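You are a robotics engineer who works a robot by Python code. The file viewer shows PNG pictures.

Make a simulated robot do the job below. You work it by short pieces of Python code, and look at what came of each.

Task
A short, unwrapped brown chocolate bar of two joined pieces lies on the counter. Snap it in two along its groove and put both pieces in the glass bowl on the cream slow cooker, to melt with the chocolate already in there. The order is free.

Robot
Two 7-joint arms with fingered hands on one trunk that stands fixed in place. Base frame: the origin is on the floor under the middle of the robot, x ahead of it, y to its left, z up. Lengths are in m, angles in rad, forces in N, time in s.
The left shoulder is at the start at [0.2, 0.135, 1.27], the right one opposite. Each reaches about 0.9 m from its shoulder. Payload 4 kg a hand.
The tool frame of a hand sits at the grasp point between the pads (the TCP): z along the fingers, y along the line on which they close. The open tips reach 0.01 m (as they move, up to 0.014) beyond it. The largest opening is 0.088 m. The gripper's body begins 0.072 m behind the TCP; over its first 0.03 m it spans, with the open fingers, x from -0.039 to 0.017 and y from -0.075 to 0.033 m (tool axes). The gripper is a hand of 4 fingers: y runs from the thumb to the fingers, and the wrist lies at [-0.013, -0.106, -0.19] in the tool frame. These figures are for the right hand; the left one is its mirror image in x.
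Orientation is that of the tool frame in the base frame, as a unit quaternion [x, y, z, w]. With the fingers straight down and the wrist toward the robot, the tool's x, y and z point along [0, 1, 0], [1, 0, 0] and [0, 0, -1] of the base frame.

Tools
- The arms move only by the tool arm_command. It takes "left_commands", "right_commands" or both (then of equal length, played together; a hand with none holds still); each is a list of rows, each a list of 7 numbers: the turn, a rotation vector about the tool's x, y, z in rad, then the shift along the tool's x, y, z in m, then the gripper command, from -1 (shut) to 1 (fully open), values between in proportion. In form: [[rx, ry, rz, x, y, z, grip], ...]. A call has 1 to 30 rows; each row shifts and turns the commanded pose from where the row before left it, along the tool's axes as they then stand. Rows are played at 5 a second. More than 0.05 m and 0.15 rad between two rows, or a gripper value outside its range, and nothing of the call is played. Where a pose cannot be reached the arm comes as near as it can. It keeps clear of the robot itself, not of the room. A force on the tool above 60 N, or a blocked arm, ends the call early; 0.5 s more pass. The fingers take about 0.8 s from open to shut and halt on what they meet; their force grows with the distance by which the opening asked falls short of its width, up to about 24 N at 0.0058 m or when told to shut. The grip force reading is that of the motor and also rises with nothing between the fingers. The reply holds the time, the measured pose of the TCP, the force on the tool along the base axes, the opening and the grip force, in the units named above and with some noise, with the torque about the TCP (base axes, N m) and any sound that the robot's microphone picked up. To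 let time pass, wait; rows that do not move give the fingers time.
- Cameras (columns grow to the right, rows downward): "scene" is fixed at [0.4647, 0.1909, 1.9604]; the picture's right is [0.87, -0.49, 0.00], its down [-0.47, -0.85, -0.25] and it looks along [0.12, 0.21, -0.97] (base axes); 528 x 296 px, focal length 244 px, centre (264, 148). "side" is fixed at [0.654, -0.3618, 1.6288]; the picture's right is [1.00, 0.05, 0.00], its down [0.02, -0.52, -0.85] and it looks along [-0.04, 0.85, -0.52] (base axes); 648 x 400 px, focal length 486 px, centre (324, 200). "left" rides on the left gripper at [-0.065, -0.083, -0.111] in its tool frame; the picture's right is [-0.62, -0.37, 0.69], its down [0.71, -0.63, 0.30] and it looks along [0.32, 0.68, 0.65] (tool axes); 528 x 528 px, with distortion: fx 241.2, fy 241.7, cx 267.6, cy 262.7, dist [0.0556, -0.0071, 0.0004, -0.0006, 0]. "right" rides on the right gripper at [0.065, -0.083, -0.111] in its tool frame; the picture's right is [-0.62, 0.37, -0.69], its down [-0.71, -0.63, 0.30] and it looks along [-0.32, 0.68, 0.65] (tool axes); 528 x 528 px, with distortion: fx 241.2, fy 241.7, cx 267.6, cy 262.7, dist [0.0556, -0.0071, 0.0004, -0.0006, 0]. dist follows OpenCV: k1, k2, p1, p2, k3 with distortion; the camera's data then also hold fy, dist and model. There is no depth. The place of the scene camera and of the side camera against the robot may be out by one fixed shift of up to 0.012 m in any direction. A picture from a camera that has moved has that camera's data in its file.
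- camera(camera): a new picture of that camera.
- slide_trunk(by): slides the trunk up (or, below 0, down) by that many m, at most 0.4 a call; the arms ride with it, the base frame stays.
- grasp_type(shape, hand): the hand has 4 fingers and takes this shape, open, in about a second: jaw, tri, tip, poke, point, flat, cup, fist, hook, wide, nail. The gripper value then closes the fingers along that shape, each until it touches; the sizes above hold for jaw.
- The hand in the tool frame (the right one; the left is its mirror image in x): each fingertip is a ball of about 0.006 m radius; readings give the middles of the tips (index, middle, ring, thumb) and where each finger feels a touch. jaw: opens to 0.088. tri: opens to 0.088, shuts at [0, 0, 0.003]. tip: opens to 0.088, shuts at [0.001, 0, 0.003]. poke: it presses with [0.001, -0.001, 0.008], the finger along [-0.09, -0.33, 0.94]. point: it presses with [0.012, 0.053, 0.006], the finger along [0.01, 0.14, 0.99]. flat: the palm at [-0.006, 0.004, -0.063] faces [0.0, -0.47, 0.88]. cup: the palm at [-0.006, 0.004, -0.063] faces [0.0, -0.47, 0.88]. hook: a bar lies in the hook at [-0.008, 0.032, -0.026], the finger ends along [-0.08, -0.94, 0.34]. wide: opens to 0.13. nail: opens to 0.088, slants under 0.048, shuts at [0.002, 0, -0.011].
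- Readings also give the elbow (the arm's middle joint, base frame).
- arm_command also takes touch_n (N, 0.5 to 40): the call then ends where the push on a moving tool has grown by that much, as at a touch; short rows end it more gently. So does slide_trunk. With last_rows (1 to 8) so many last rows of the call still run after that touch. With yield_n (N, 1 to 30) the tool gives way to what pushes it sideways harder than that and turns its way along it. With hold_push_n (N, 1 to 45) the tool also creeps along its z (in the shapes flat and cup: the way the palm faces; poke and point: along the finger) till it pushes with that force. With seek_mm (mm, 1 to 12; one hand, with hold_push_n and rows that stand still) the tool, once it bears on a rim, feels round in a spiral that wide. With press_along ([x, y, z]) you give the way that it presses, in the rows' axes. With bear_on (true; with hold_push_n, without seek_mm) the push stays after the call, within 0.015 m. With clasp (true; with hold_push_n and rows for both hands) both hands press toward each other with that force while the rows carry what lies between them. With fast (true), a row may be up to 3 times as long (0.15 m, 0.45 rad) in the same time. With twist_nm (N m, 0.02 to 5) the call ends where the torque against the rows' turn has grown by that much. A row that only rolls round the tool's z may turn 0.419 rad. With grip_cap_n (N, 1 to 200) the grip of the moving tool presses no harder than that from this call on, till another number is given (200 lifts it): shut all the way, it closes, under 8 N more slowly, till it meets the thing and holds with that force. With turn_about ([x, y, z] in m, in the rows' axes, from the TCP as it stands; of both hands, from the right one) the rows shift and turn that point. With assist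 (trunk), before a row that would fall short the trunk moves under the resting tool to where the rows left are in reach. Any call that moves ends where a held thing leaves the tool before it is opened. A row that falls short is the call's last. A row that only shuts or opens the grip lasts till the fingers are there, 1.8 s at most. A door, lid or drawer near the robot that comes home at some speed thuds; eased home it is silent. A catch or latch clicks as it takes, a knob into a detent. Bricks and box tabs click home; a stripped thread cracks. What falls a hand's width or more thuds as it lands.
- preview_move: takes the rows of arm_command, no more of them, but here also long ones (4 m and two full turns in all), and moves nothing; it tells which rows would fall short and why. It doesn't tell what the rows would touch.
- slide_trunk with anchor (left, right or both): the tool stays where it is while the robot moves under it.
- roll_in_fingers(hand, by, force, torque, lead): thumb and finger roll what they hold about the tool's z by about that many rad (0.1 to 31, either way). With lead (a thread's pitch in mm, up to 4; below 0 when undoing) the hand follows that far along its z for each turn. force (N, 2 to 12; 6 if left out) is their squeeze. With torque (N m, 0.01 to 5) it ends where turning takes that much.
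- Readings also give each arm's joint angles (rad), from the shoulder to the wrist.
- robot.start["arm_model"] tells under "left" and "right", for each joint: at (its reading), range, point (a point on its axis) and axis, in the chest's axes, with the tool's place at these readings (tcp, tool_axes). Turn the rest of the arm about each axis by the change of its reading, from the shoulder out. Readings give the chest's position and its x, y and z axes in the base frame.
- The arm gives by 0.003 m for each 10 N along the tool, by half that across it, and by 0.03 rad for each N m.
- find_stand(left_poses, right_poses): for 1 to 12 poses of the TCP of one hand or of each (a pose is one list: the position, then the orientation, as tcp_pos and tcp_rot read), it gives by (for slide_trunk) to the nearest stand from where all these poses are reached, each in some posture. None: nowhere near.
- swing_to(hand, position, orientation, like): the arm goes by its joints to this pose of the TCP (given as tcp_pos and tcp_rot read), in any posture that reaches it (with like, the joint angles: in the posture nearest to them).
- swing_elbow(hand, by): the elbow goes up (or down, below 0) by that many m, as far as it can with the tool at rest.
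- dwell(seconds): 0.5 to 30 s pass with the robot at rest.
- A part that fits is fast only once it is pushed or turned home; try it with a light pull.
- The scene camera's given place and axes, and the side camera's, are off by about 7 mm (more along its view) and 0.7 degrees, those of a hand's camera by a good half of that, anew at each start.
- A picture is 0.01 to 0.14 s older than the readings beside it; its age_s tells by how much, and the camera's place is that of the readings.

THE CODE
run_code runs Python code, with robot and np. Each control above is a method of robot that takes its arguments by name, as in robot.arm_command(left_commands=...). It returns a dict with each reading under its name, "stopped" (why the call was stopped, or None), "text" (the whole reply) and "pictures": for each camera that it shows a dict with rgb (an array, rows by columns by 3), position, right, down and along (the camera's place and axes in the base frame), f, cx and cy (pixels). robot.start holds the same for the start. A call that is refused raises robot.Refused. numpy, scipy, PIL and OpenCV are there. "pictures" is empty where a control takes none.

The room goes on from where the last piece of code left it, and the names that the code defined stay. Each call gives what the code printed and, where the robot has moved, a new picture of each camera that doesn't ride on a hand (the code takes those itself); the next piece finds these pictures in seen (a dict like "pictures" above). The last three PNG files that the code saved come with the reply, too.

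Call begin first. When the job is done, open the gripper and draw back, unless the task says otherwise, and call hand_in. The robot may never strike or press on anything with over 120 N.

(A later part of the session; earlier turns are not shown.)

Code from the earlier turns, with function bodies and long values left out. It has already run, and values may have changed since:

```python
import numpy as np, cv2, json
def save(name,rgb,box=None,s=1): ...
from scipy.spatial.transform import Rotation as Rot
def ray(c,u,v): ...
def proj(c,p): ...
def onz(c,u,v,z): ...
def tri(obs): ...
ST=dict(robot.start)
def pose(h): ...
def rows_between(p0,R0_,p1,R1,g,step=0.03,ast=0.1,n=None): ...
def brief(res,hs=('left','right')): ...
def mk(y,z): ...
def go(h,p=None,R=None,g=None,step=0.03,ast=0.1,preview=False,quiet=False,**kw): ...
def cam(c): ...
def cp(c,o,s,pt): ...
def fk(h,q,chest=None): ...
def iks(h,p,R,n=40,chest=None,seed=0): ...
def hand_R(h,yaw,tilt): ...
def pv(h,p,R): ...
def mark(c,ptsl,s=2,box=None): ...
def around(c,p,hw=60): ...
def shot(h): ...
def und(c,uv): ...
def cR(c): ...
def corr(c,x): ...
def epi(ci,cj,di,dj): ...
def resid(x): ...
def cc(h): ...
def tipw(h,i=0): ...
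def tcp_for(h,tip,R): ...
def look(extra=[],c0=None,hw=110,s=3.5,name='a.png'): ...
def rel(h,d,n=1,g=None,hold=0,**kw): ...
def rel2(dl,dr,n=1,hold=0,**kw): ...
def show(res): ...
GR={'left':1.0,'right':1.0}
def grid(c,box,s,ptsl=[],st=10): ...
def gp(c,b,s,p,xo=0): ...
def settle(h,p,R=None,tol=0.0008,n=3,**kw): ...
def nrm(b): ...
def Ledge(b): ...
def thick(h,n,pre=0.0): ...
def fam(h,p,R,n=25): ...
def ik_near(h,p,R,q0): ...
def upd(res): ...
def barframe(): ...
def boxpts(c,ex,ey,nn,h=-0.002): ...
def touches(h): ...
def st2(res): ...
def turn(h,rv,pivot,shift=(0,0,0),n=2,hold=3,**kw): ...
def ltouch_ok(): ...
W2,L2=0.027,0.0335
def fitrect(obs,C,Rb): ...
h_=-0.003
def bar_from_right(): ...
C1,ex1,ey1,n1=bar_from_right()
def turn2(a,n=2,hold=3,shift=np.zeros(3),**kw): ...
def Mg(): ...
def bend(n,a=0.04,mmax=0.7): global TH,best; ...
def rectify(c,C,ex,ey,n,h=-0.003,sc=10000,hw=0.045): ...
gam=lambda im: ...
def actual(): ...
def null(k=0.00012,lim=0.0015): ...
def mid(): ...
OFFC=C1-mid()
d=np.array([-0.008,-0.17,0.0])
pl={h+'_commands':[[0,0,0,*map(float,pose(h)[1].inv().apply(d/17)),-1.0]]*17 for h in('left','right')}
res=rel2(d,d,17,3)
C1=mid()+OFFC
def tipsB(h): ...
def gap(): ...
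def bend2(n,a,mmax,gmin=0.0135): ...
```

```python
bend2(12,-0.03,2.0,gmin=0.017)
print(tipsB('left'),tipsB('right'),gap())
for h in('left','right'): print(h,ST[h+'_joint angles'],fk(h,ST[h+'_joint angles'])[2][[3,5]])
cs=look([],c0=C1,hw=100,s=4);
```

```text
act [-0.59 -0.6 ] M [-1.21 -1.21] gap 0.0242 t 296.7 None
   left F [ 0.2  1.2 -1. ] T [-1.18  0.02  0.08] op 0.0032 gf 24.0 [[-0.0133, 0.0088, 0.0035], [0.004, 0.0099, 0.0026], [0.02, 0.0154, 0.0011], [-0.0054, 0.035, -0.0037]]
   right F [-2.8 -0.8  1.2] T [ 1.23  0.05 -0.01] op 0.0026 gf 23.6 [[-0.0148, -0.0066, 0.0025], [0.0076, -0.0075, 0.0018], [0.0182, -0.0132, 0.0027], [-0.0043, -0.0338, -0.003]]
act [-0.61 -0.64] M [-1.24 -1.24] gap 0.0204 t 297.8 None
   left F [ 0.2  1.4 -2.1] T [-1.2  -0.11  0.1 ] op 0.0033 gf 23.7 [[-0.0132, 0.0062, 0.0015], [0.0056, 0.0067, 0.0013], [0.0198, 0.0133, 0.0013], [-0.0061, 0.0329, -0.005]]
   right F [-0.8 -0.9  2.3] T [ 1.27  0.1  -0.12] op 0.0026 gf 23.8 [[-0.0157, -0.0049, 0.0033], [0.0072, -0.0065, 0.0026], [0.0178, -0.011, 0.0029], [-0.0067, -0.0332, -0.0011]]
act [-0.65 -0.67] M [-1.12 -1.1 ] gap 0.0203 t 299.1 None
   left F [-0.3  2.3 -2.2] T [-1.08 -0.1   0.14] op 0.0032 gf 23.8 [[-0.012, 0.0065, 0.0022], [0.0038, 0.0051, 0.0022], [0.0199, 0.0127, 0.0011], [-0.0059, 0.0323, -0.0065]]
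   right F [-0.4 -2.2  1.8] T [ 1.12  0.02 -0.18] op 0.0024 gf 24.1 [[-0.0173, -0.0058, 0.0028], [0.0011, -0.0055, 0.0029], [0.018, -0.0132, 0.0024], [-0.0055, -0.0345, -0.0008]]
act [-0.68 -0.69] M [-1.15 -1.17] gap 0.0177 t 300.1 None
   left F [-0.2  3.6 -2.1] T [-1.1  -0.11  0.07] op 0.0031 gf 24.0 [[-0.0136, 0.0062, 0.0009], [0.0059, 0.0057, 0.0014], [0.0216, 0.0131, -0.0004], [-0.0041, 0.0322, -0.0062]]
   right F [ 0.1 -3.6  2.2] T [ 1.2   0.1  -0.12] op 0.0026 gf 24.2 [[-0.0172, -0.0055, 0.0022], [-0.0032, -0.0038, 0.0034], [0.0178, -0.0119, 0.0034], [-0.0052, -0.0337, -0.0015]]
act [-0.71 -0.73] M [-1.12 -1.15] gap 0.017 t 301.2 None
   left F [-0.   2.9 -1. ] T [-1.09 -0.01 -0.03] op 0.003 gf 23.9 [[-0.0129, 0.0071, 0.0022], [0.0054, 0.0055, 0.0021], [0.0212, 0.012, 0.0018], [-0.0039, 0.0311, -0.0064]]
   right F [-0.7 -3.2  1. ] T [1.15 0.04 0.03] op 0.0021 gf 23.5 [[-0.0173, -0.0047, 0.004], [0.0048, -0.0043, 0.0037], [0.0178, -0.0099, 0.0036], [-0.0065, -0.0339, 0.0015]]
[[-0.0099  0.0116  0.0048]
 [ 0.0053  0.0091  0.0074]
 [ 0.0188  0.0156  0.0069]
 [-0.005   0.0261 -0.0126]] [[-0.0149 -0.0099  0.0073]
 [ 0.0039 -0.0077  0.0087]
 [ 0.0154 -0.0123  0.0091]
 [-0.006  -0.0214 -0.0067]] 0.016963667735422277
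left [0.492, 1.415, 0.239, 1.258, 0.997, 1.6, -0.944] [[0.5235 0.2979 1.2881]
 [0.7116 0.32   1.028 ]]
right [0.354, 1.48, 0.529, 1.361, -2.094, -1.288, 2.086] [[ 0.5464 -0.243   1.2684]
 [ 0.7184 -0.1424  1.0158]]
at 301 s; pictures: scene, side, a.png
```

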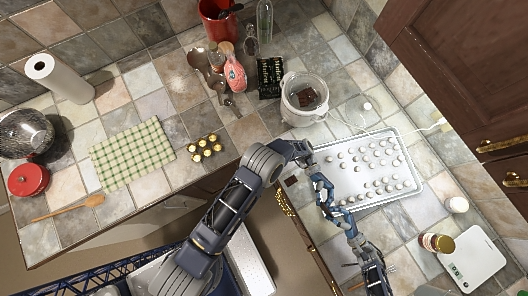

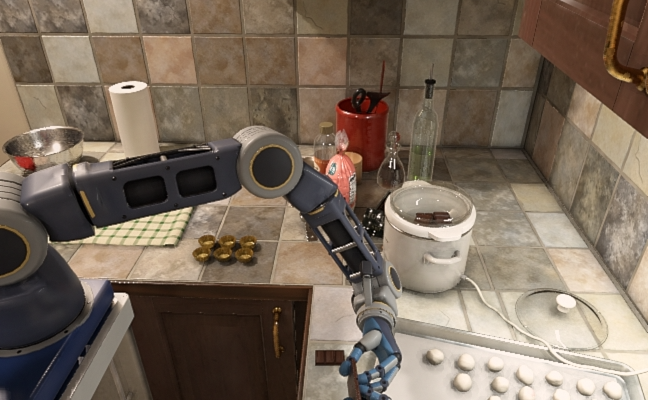

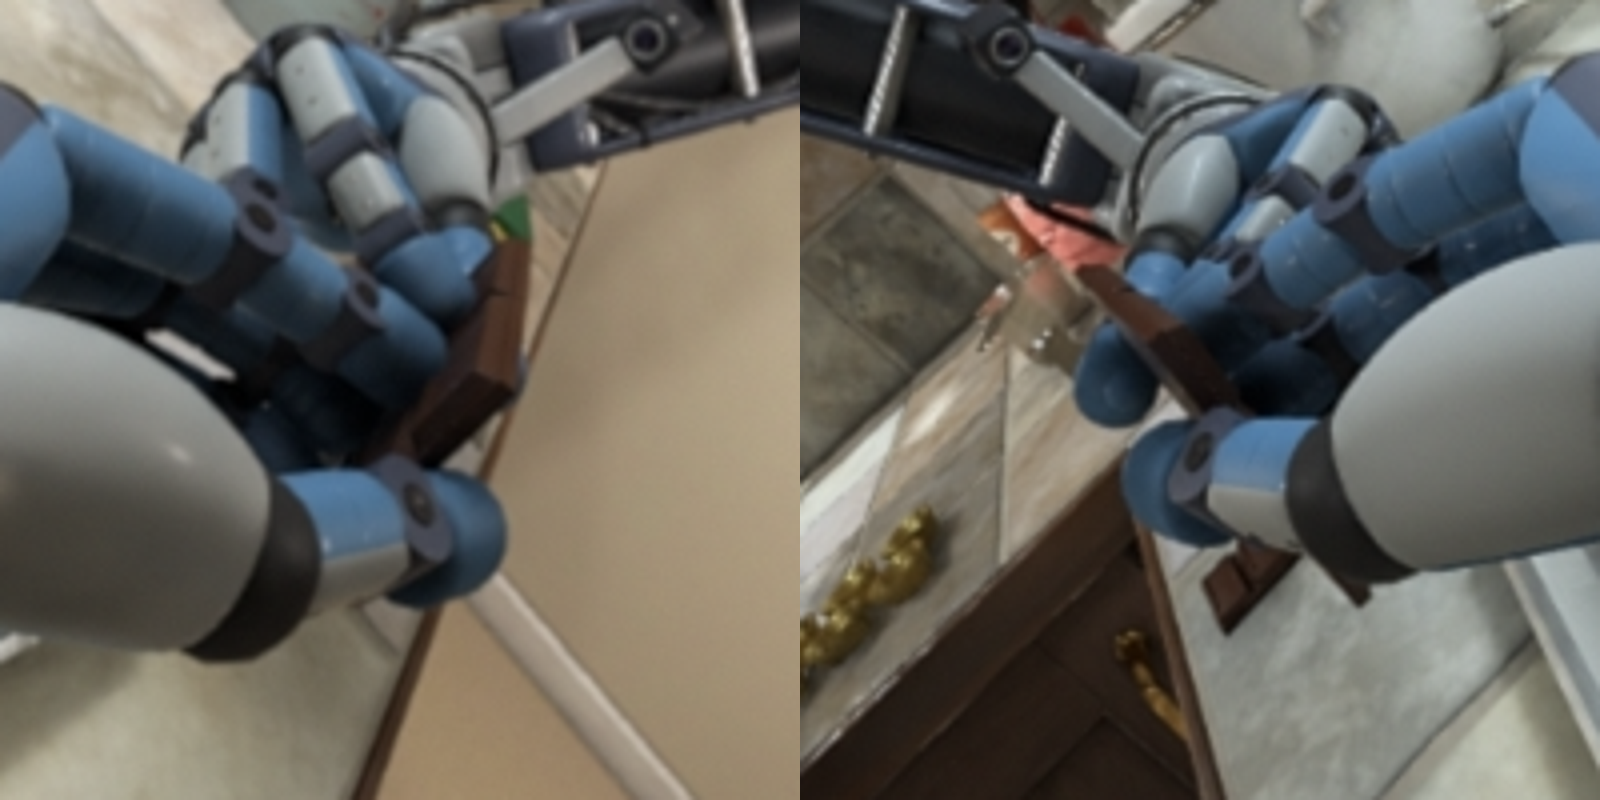

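```python
def undist_crop(c,target,up,half=0.04,n=880):
    o=c['position'];z=target-o;dist=np.linalg.norm(z);z/=dist;y=-(up-z*(up@z));y/=np.linalg.norm(y);x=np.cross(y,z)
    return rectify(c,target,y,x,z,h=0,sc=n/(2*half),hw=half)[:n,:n]
E1=cs
save('a.png',np.hstack([gam(undist_crop(c,C1,-ex1)) for c in cs]))
for i in range(11):
    res=turn2(0.06,shift=null(0.0001,0.001),hold=2);print('act',np.round(actual(),2),'M',Mg().round(2),res['stopped'])
    if i==3: E2=[cc('left'),cc('right')]
st2(res)
cs=look([],c0=C1,hw=130,s=3,name='b.png');
```

```text
act [-0.66 -0.67] M [-0.85 -0.87] None
act [-0.6  -0.62] M [-0.79 -0.79] None
act [-0.55 -0.57] M [-0.76 -0.74] None
act [-0.48 -0.5 ] M [-0.62 -0.67] None
act [-0.43 -0.45] M [-0.5  -0.49] None
act [-0.37 -0.39] M [-0.37 -0.32] None
act [-0.32 -0.34] M [-0.18 -0.2 ] None
act [-0.26 -0.29] M [-0.11 -0.1 ] None
act [-0.2  -0.22] M [-0.05 -0.07] None
act [-0.14 -0.17] M [ 0.   -0.03] None
act [-0.09 -0.11] M [ 0.06 -0.02] None
t 312.7 None
   left F [ 0.3 -0.6  1.9] T [0.02 0.01 0.06] op 0.0003 gf 24.1 [[-0.0099, 0.0175, 0.0014], [0.0058, 0.0191, -0.0001], [0.0173, 0.0224, -0.0013], [-0.0029, 0.0203, -0.0052]]
   right F [-0.9  0.3 -1.7] T [-0.02  0.03 -0.03] op 0.0 gf 23.8 [[-0.0121, -0.0156, 0.0034], [0.0042, -0.0165, 0.0011], [0.0149, -0.0195, 0.0014], [-0.0058, -0.0175, -0.0031]]
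at 313 s; pictures: scene, side, a.png, b.png
```

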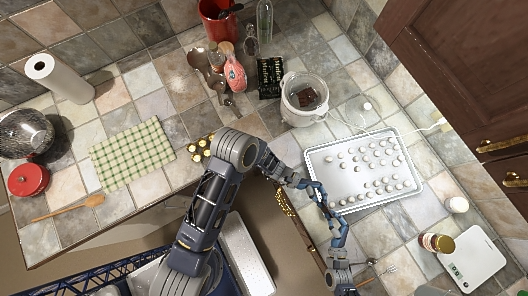

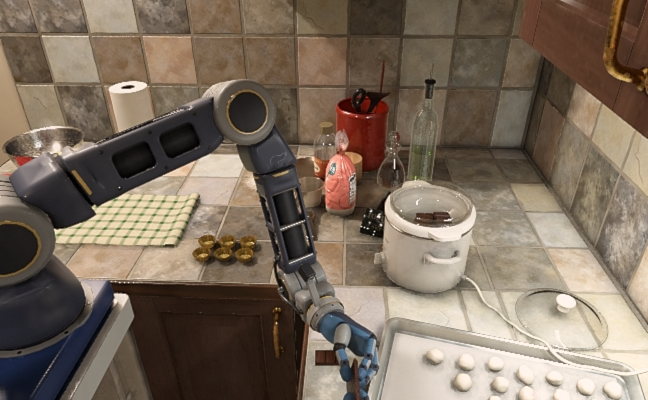

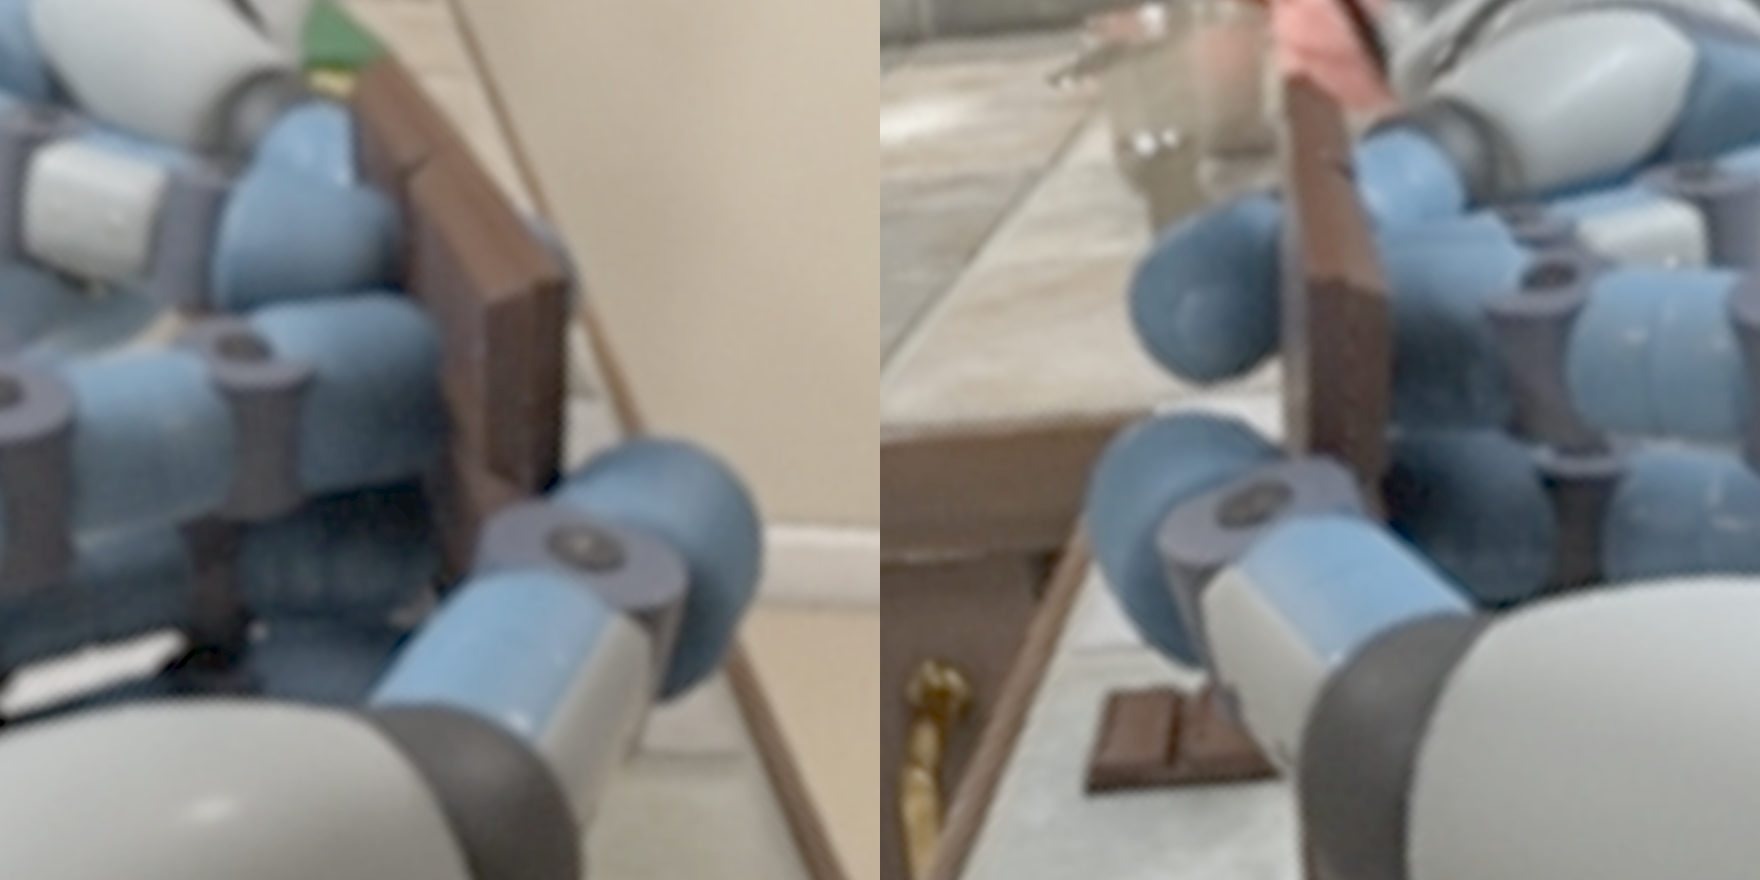

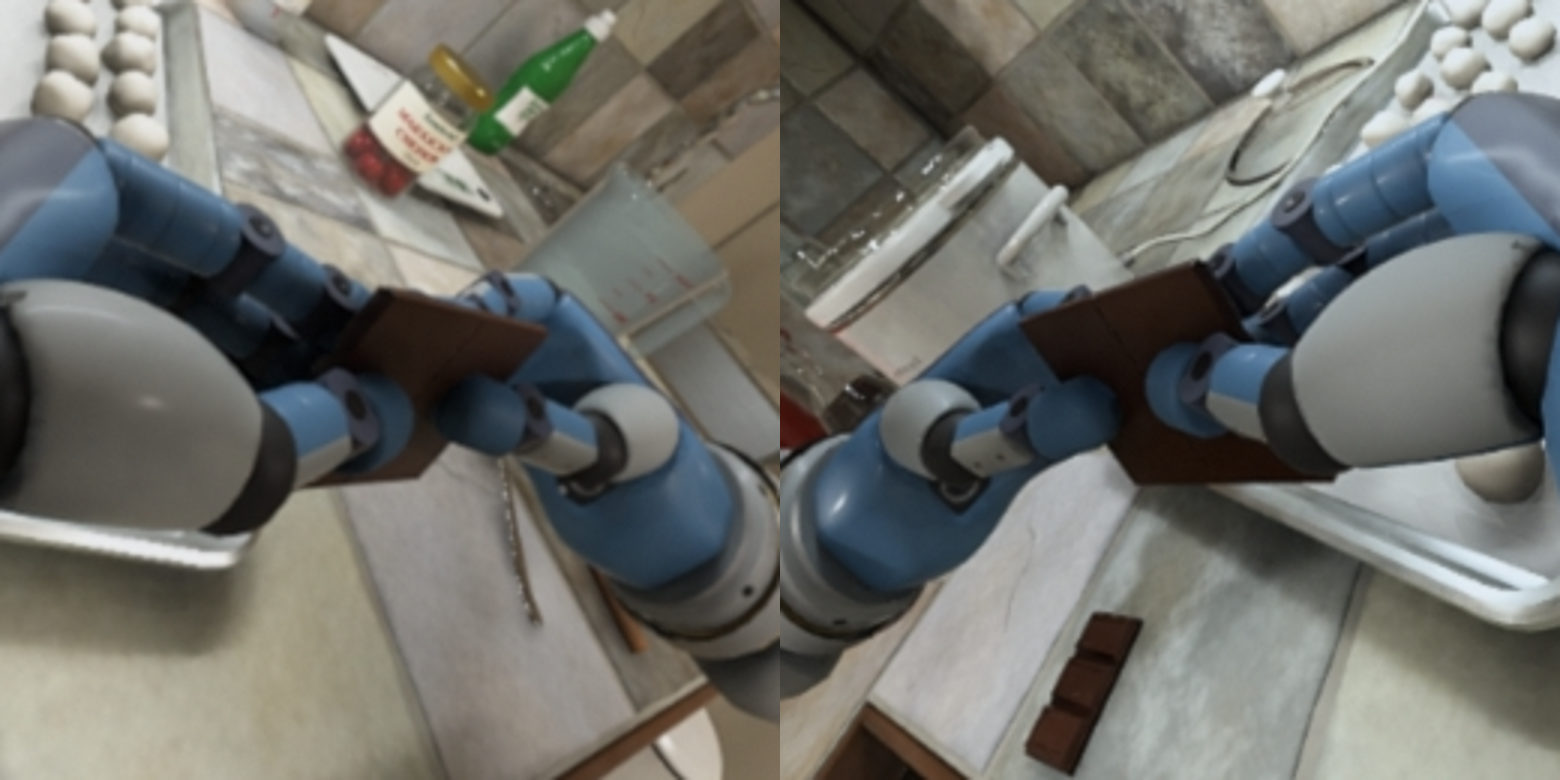

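```python
res=turn2(0.10,shift=null());print(actual());C1=mid()+OFFC
def rigid2(Rw,piv,d,n,hold=3,preview=False):
    out={}
    for h in('left','right'):
        p,R=pose(h);rows=[];pc,Rc=p,R
        for i in range(1,n+1):
            Ri=Rot.from_rotvec(Rw.as_rotvec()*i/n);pn=piv+Ri.apply(p-piv)+np.array(d)*i/n;Rn=Ri*R
            rows+=rows_between(pc,Rc,pn,Rn,GR[h],n=1);pc,Rc=pn,Rn
        out[h+'_commands']=rows+[[0,0,0,0,0,0,float(GR[h])]]*hold
    if preview: print(robot.preview_move(**out)['text']);return
    return upd(robot.arm_command(**out))
Rw=Rot.from_rotvec([0,0,0.3]);d=np.array([0.70,0.31,1.04])-C1
rigid2(Rw,C1,d,24,preview=True)
```

```text
[0.0162248676590318, -0.00726812025145814]
every row is in reach
left fingertips at the last pose, as now bent (base frame): [[0.701, 0.328, 1.046], [0.7, 0.329, 1.034], [0.696, 0.332, 1.02], [0.688, 0.327, 1.042]]
right fingertips at the last pose, as now bent (base frame): [[0.712, 0.295, 1.049], [0.712, 0.295, 1.033], [0.712, 0.293, 1.021], [0.704, 0.292, 1.043]]
at 314 s; pictures: scene, side
```

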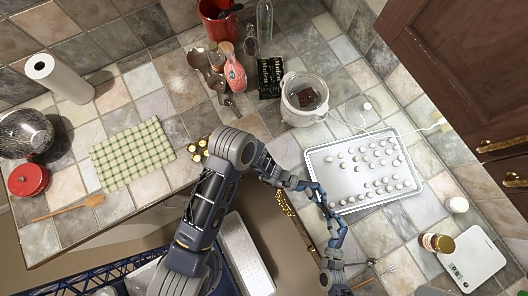

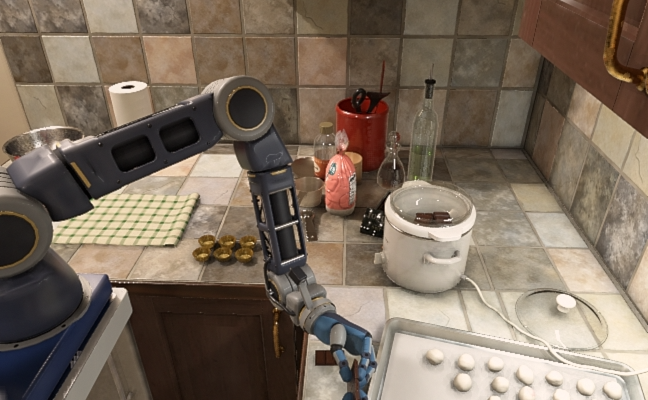

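```python
res=rigid2(Rw,C1,d,24)
ex1,ey1,n1=Rw.apply(ex1),Rw.apply(ey1),Rw.apply(n1);OFFC=Rw.apply(OFFC);C1=mid()+OFFC;st2(res);print(C1,actual())
for h in('left','right'): print(h,ST[h+'_joint angles'],fk(h,ST[h+'_joint angles'])[2][[3,5]])
cs=[cc('left'),cc('right')];bs=[around(c,C1,85) for c in cs];print(bs)
save('a.png',np.hstack([gam(grid(c,b,5,boxpts(C1,ex1,ey1,n1,-0.003),20)) for c,b in zip(cs,bs)]))
```

```text
t 319.9 None
   left F [-0.5 -1.5  1.8] T [-0.01 -0.04 -0.  ] op 0.0009 gf 23.8 [[-0.0076, 0.0175, 0.0032], [0.0053, 0.0186, 0.0009], [0.0187, 0.0239, -0.0013], [-0.0025, 0.0195, -0.0038]]
   right F [ 0.2  1.4 -2. ] T [-0.08  0.03 -0.03] op 0.0 gf 23.9 [[-0.0109, -0.0173, 0.0046], [0.004, -0.0183, 0.0022], [0.0177, -0.0202, 0.0015], [-0.0043, -0.017, -0.0021]]
[0.7006 0.3104 1.0394] [0.013991126519440244, -0.004112263258829504]
left [0.974, 1.29, 0.229, 1.6, 1.539, 1.274, -1.244] [[0.408  0.4252 1.3396]
 [0.532  0.4779 1.0475]]
right [0.134, 1.625, 0.906, 1.431, -1.408, -0.66, 1.482] [[ 0.5601 -0.1537  1.2321]
 [ 0.6631  0.0797  1.036 ]]
[(208, 233, 378, 403), (159, 232, 329, 402)]
at 320 s; pictures: scene, side, a.png
```

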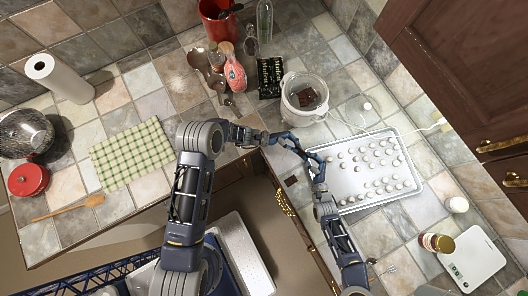

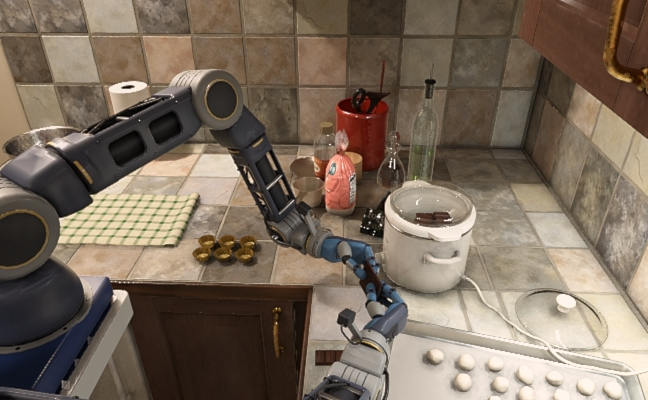

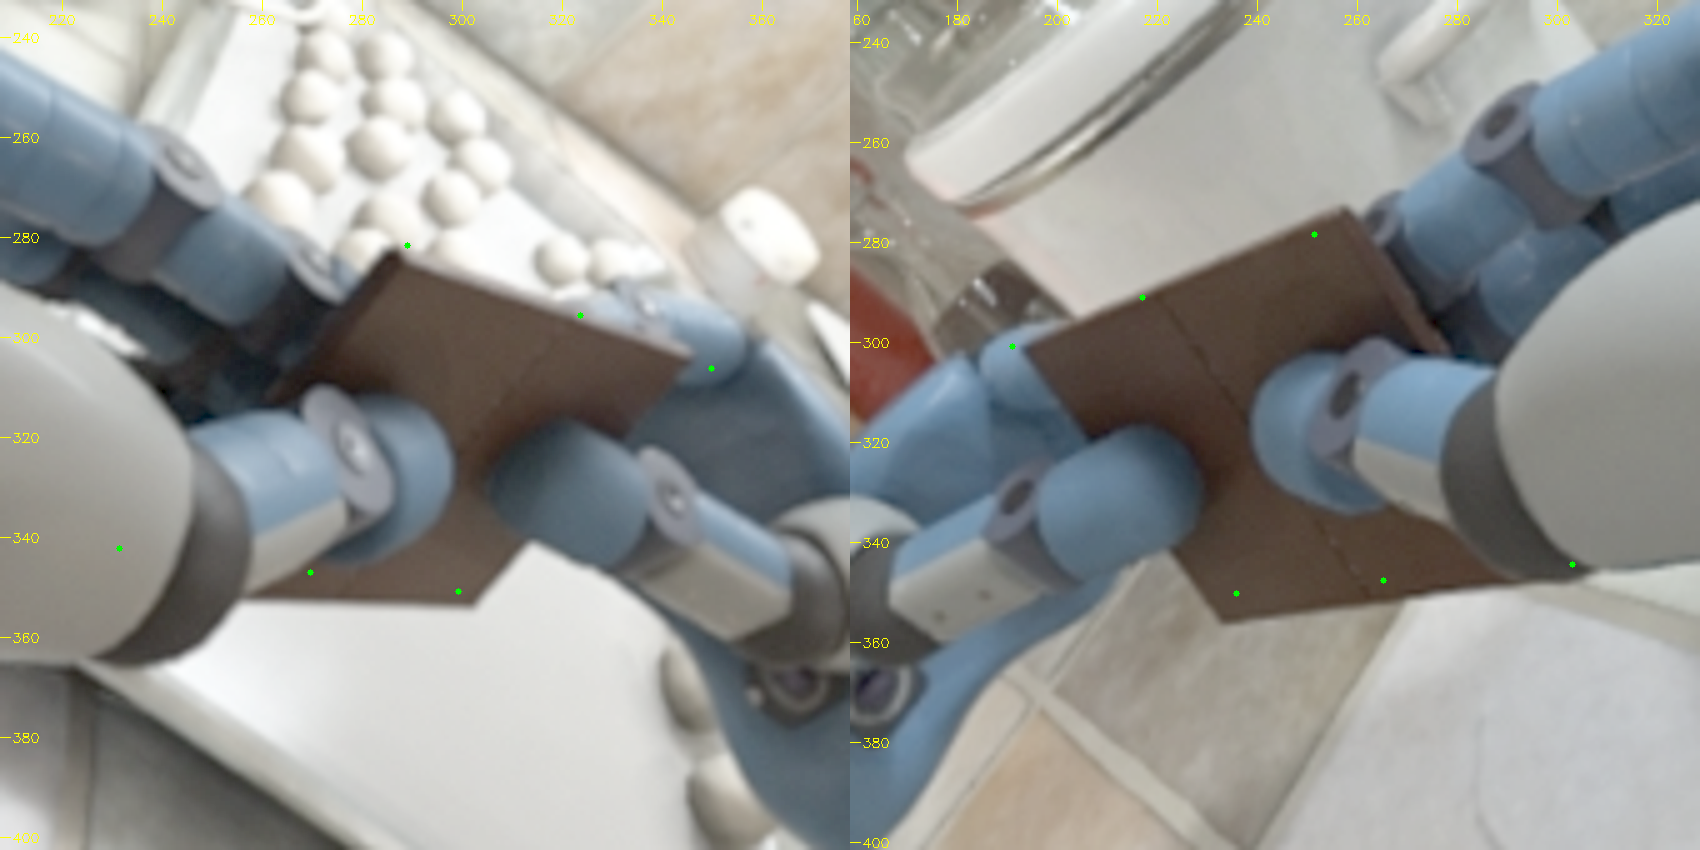

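```python
obs=[([-W2,L2,h_],gp(cs[0],bs[0],5,(400,262))),([-W2,-L2,h_],gp(cs[0],bs[0],5,(690,360))),([W2,-L2,h_],gp(cs[0],bs[0],5,(474,606))),([-W2,0,h_],gp(cs[0],bs[0],5,(565,318))),
([-W2,L2,h_],gp(cs[1],bs[1],5,(1026,346),850)),([W2,L2,h_],gp(cs[1],bs[1],5,(1224,624),850)),([-W2,-L2,h_],gp(cs[1],bs[1],5,(1340,212),850)),([-W2,0,h_],gp(cs[1],bs[1],5,(1160,295),850)),([W2,0,h_],gp(cs[1],bs[1],5,(1375,603),850))]
old=(C1,ex1,ey1,n1)
Cn,Rb=fitrect(obs,C1,Rot.from_matrix(np.column_stack([ex1,ey1,n1])))
print('shift',np.array([ex1,ey1,n1])@(Cn-C1),'rot',(Rot.from_matrix(np.column_stack([ex1,ey1,n1])).inv()*Rb).as_rotvec())
C1=Cn;ex1,ey1,n1=Rb.as_matrix().T
for h in('left','right'): print(h,touches(h),Rb.inv().apply(pose(h)[0]-C1),(Rb.inv()*pose(h)[1]).as_matrix().round(2))
```

```text
res [ 0.5 -1.5  0.7 -1.1 -1.1  0.3  0.7 -1.3 -0.7  1.   0.8  0.9 -0.2  1.3
  0.2 -0.4  1.4  0.9]
shift [ 0.0014 -0.001  -0.001 ] rot [-0.0515  0.1113 -0.0101]
left [[-0.0096, 0.0181, 0.0041], [0.0035, 0.0195, 0.0033], [0.017, 0.025, 0.0029], [-0.0038, 0.0205, -0.0022]] [-0.0049  0.0224 -0.0006] [[ 0.99 -0.11  0.01]
 [ 0.01 -0.04 -1.  ]
 [ 0.11  0.99 -0.04]]
right [[-0.0126, -0.0167, 0.0034], [0.0025, -0.0175, 0.0026], [0.0163, -0.0192, 0.0033], [-0.0053, -0.016, -0.0026]] [-0.007  -0.0182  0.001 ] [[-0.98 -0.19  0.01]
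 [ 0.02 -0.05  1.  ]
 [-0.19  0.98  0.05]]
at 320 s; pictures: none, as the robot has not moved
```

```python
p,R=pose('right');BinR_c=R.inv().apply(C1-p)
res=rel('left',[0,0,0],1,g=-1,hold=1,grip_cap_n=6)
res=rel('left',[0,0,0],1,g=-0.5,hold=2);st2(res)
res=rel('left',0.05*ey1,5,touch_n=3);print(res['stopped'])
res=upd(robot.grasp_type(shape='tri',hand='left'));res=rel('left',[0,0,0],1,g=-0.3,hold=2);print(res['left_fingertips'])
print(ST['right_touch'],ST['right_gripper_force'])
cs=[cc('left'),cc('right')];bs=[around(c,C1,85) for c in cs];print(bs)
save('a.png',np.hstack([gam(grid(c,b,5,boxpts(C1,ex1,ey1,n1,-0.003),20)) for c,b in zip(cs,bs)]))
```

```text
t 322.1 None
   left F [-0.  -0.3  0.8] T [-0.01  0.01  0.01] op 0.0235 gf 0.1 [None, None, None, None]
   right F [-0.   0.3 -0.9] T [ 0.02 -0.02  0.01] op 0.0 gf 24.1 [[-0.0127, -0.0147, 0.0028], [0.0007, -0.0162, 0.0045], [0.0156, -0.0193, 0.0051], [-0.0055, -0.0154, -0.0019]]
None
[[-0.007, 0.0203, 0.0031], [0.0072, 0.0209, 0.0029], [0.0209, -0.0066, -0.0458], [-0.0007, -0.022, 0.0032]]
[[0.0046, 0.0041, 0.0019], [-0.0091, 0.001, 0.0021], [-0.0226, -0.0008, -0.0003], [-0.0009, -0.0037, 0.0026]] 24.2
[(247, 245, 417, 415), (159, 236, 329, 406)]
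at 327 s; pictures: scene, side, a.png
```

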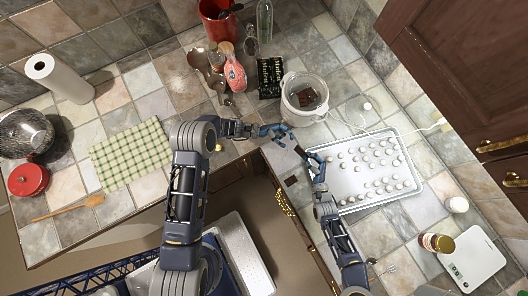

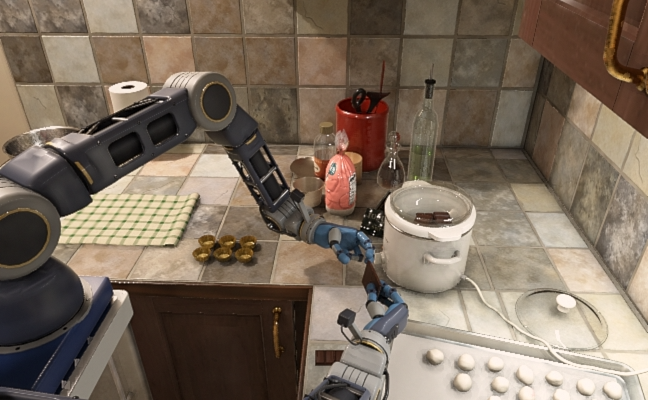

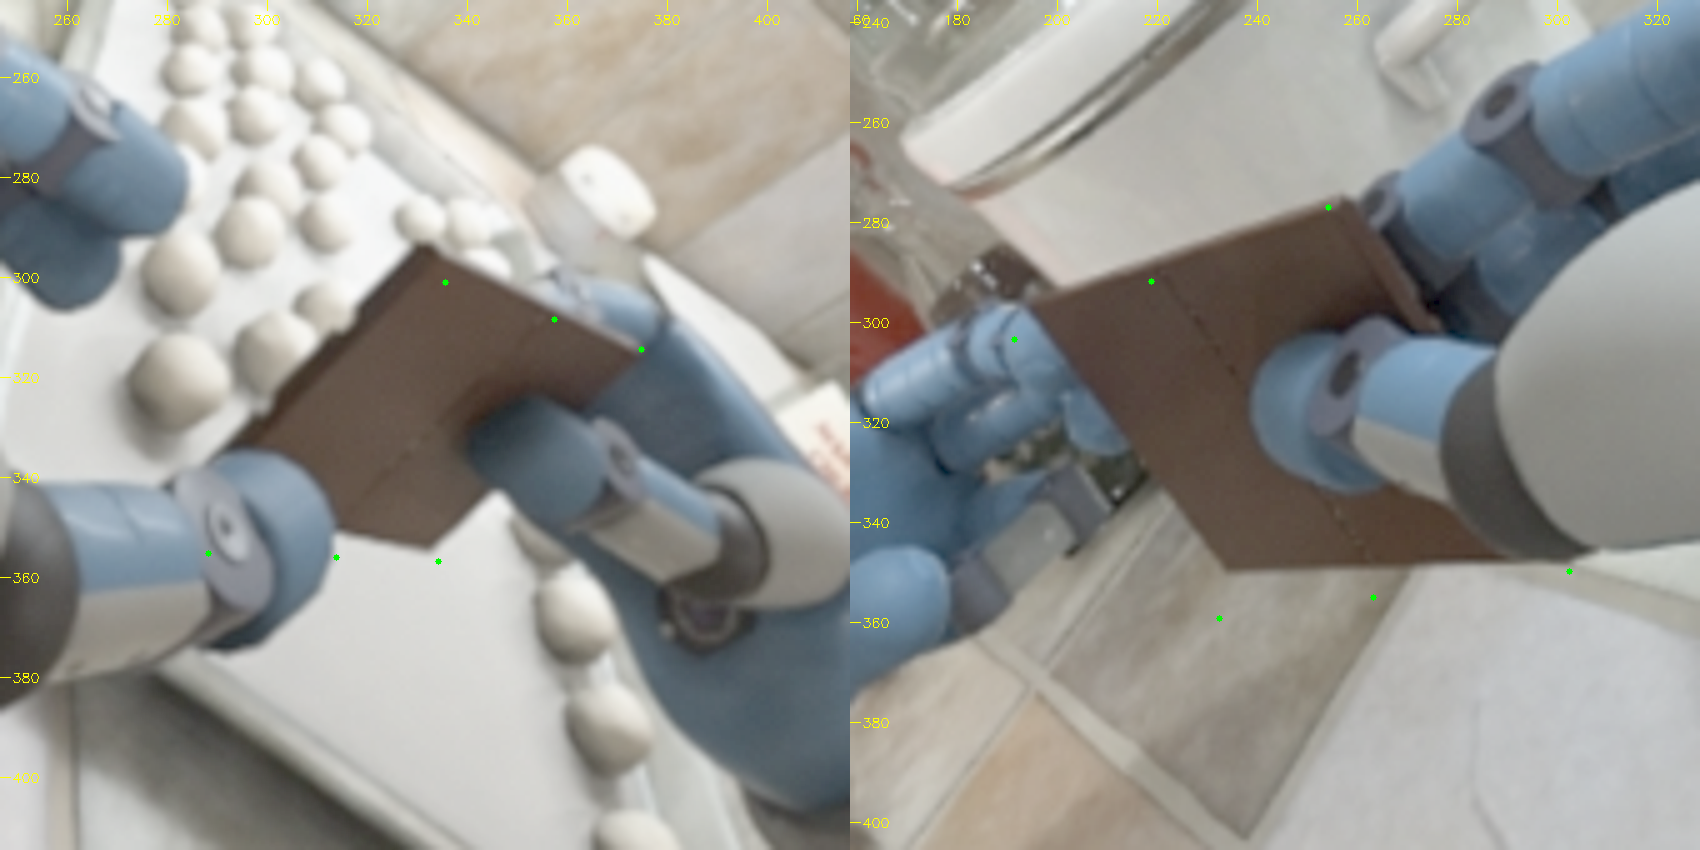

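```python
obs=[([-W2,L2,h_],gp(cs[0],bs[0],5,(438,258))),([-W2,-L2,h_],gp(cs[0],bs[0],5,(645,352))),([W2,-L2,h_],gp(cs[0],bs[0],5,(430,549))),([-W2,0,h_],gp(cs[0],bs[0],5,(553,310))),
([-W2,L2,h_],gp(cs[1],bs[1],5,(1030,305),850)),([W2,L2,h_],gp(cs[1],bs[1],5,(1227,572),850)),([-W2,-L2,h_],gp(cs[1],bs[1],5,(1336,203),850)),([-W2,0,h_],gp(cs[1],bs[1],5,(1165,275),850)),([W2,0,h_],gp(cs[1],bs[1],5,(1378,568),850))]
C1,Rb=fitrect(obs,C1,Rb);ex1,ey1,n1=Rb.as_matrix().T;print(C1,ex1,ey1,n1,touches('right'))
RL1=mk(n1,-ey1);PL1=C1+0.015*ey1+0.0095*ex1
go('left',PL1+0.04*ey1,RL1,g=-0.3,step=0.01,ast=0.05);print(settle('left',PL1+0.04*ey1,RL1))
res=rel('left',-0.04*ey1,10,touch_n=2.5);print(res['stopped'],res.get('left_touch'))
print(settle('left',PL1,RL1,touch_n=3))
res=rel('left',[0,0,0],1,g=-0.7,hold=2,grip_cap_n=8);st2(res)
res=rel('left',[0,0,0],1,g=-1,hold=3,grip_cap_n=8);st2(res)
res=rel('left',[0,0,0],1,g=-1,hold=3,grip_cap_n=200);st2(res)
cs=look([],c0=C1,hw=130,s=3);
```

```text
res [ 0.7 -1.  -0.3  0.  -0.5  0.5  0.1 -0.4 -0.3  1.1  1.   0.8 -0.   0.9
 -0.7 -1.9  0.5  0.1]
[0.703  0.3099 1.0385] [-0.1697 -0.0049 -0.9855] [-0.2787  0.9594  0.0432] [ 0.9453  0.282  -0.1642] [[-0.0119, -0.0155, 0.0033], [0.0021, -0.016, 0.0024], [0.0156, -0.019, 0.0027], [-0.0053, -0.0152, -0.0035]]
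t=328.3 stopped=None
  left p=[0.6846, 0.3646, 1.0319] q=[0.384, 0.613, -0.457, 0.518] F=[-0.6, -0.5, -0.2] T=[-0.01, 0.0, 0.0] open=0.0307 gf=0.0
[-0.0021 -0.0009  0.0002]
None None
[-0.     -0.0016  0.001 ]
t 336.2 None
   left F [-0.1  0.  -0.2] T [ 0.    0.01 -0.01] op 0.0133 gf 0.1 [None, None, None, None]
   right F [0.2 0.2 0. ] T [ 0.02 -0.02 -0.02] op 0.0 gf 24.4 [[-0.0129, -0.0143, 0.001], [0.002, -0.0157, 0.0025], [0.0163, -0.0188, 0.001], [-0.0066, -0.0158, -0.0042]]
t 337.8 None
   left F [0.  0.  0.1] T [-0.01 -0.   -0.02] op 0.0017 gf 7.7 [[0.0013, 0.0106, 0.0023], [0.0159, 0.0105, 0.0024], None, [0.0089, 0.0107, -0.0038]]
   right F [0.1 0.  0.1] T [ 0.01 -0.    0.01] op 0.0 gf 24.1 [[-0.013, -0.0144, 0.0017], [0.0014, -0.0165, 0.0021], [0.0161, -0.018, 0.0022], [-0.0066, -0.0157, -0.0039]]
t 338.7 None
   left F [-0.2 -0.8  0.1] T [-0.05  0.01  0.  ] op 0.0004 gf 24.2 [[0.0018, 0.0098, 0.0019], [0.0155, 0.0108, 0.0029], None, [0.0082, 0.0121, -0.0038]]
   right F [-0.2  1.   0.2] T [ 0.02 -0.05  0.03] op 0.0 gf 23.4 [[-0.0131, -0.0143, 0.0013], [0.0014, -0.016, 0.0025], [0.0162, -0.0185, 0.0013], [-0.0066, -0.0155, -0.0043]]
at 339 s; pictures: scene, side, a.png
```

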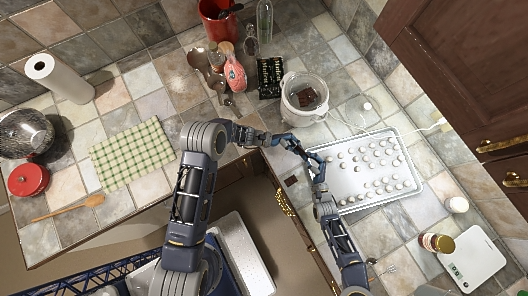

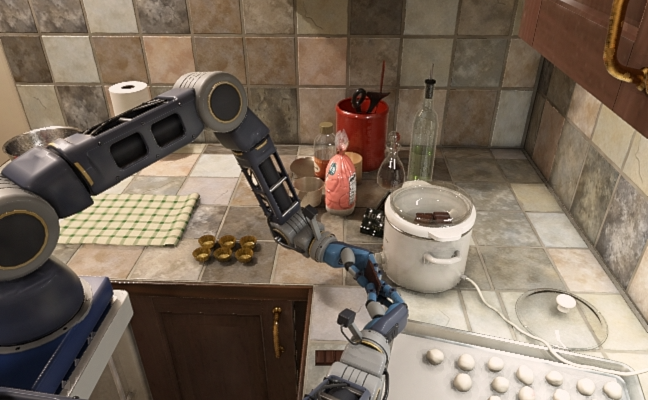

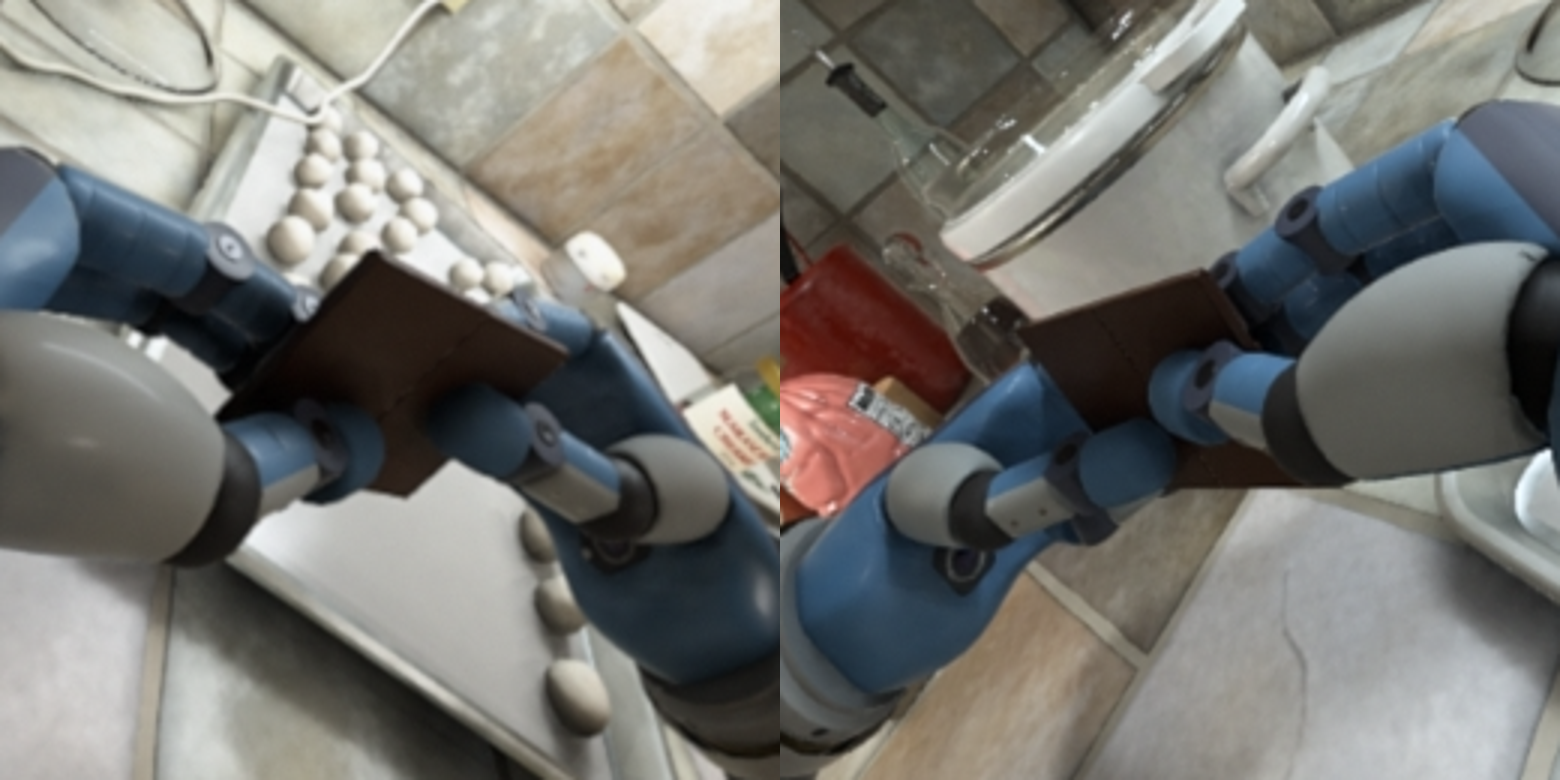

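```python
res=rel('right',[0,0,0],1,g=-1,hold=1,grip_cap_n=6)
res=rel('right',[0,0,0],1,g=-0.5,hold=2);st2(res)
res=rel('right',-0.05*ey1,5,touch_n=3);print(res['stopped'])
res=upd(robot.grasp_type(shape='tri',hand='right'));res=rel('right',[0,0,0],1,g=-0.3,hold=2);print(res['right_fingertips'])
print(ST['left_touch'],ST['left_gripper_force'])
cs=[cc('left'),cc('right')];bs=[around(c,C1,85) for c in cs];print(bs)
save('a.png',np.hstack([gam(grid(c,b,5,boxpts(C1,ex1,ey1,n1,-0.003),20)) for c,b in zip(cs,bs)]))
```

```text
t 341.2 None
   left F [0.1 0.3 0.3] T [ 0.    0.02 -0.02] op 0.0004 gf 24.5 [[0.0003, 0.0113, 0.0016], [0.0154, 0.0103, 0.0019], None, [0.0088, 0.0114, -0.0038]]
   right F [-0.2  0.  -0.4] T [0.01 0.02 0.01] op 0.0225 gf 0.1 [None, None, None, None]
None
[[0.0071, 0.0208, 0.003], [-0.0073, 0.0205, 0.0023], [-0.0207, -0.0063, -0.0472], [-0.0009, -0.0226, 0.0018]]
[[-0.0074, 0.003, 0.0036], [0.0087, 0.0018, 0.0037], None, [0.0005, -0.0028, 0.0028]] 23.6
[(217, 224, 387, 394), (120, 239, 290, 409)]
at 346 s; pictures: scene, side, a.png
```

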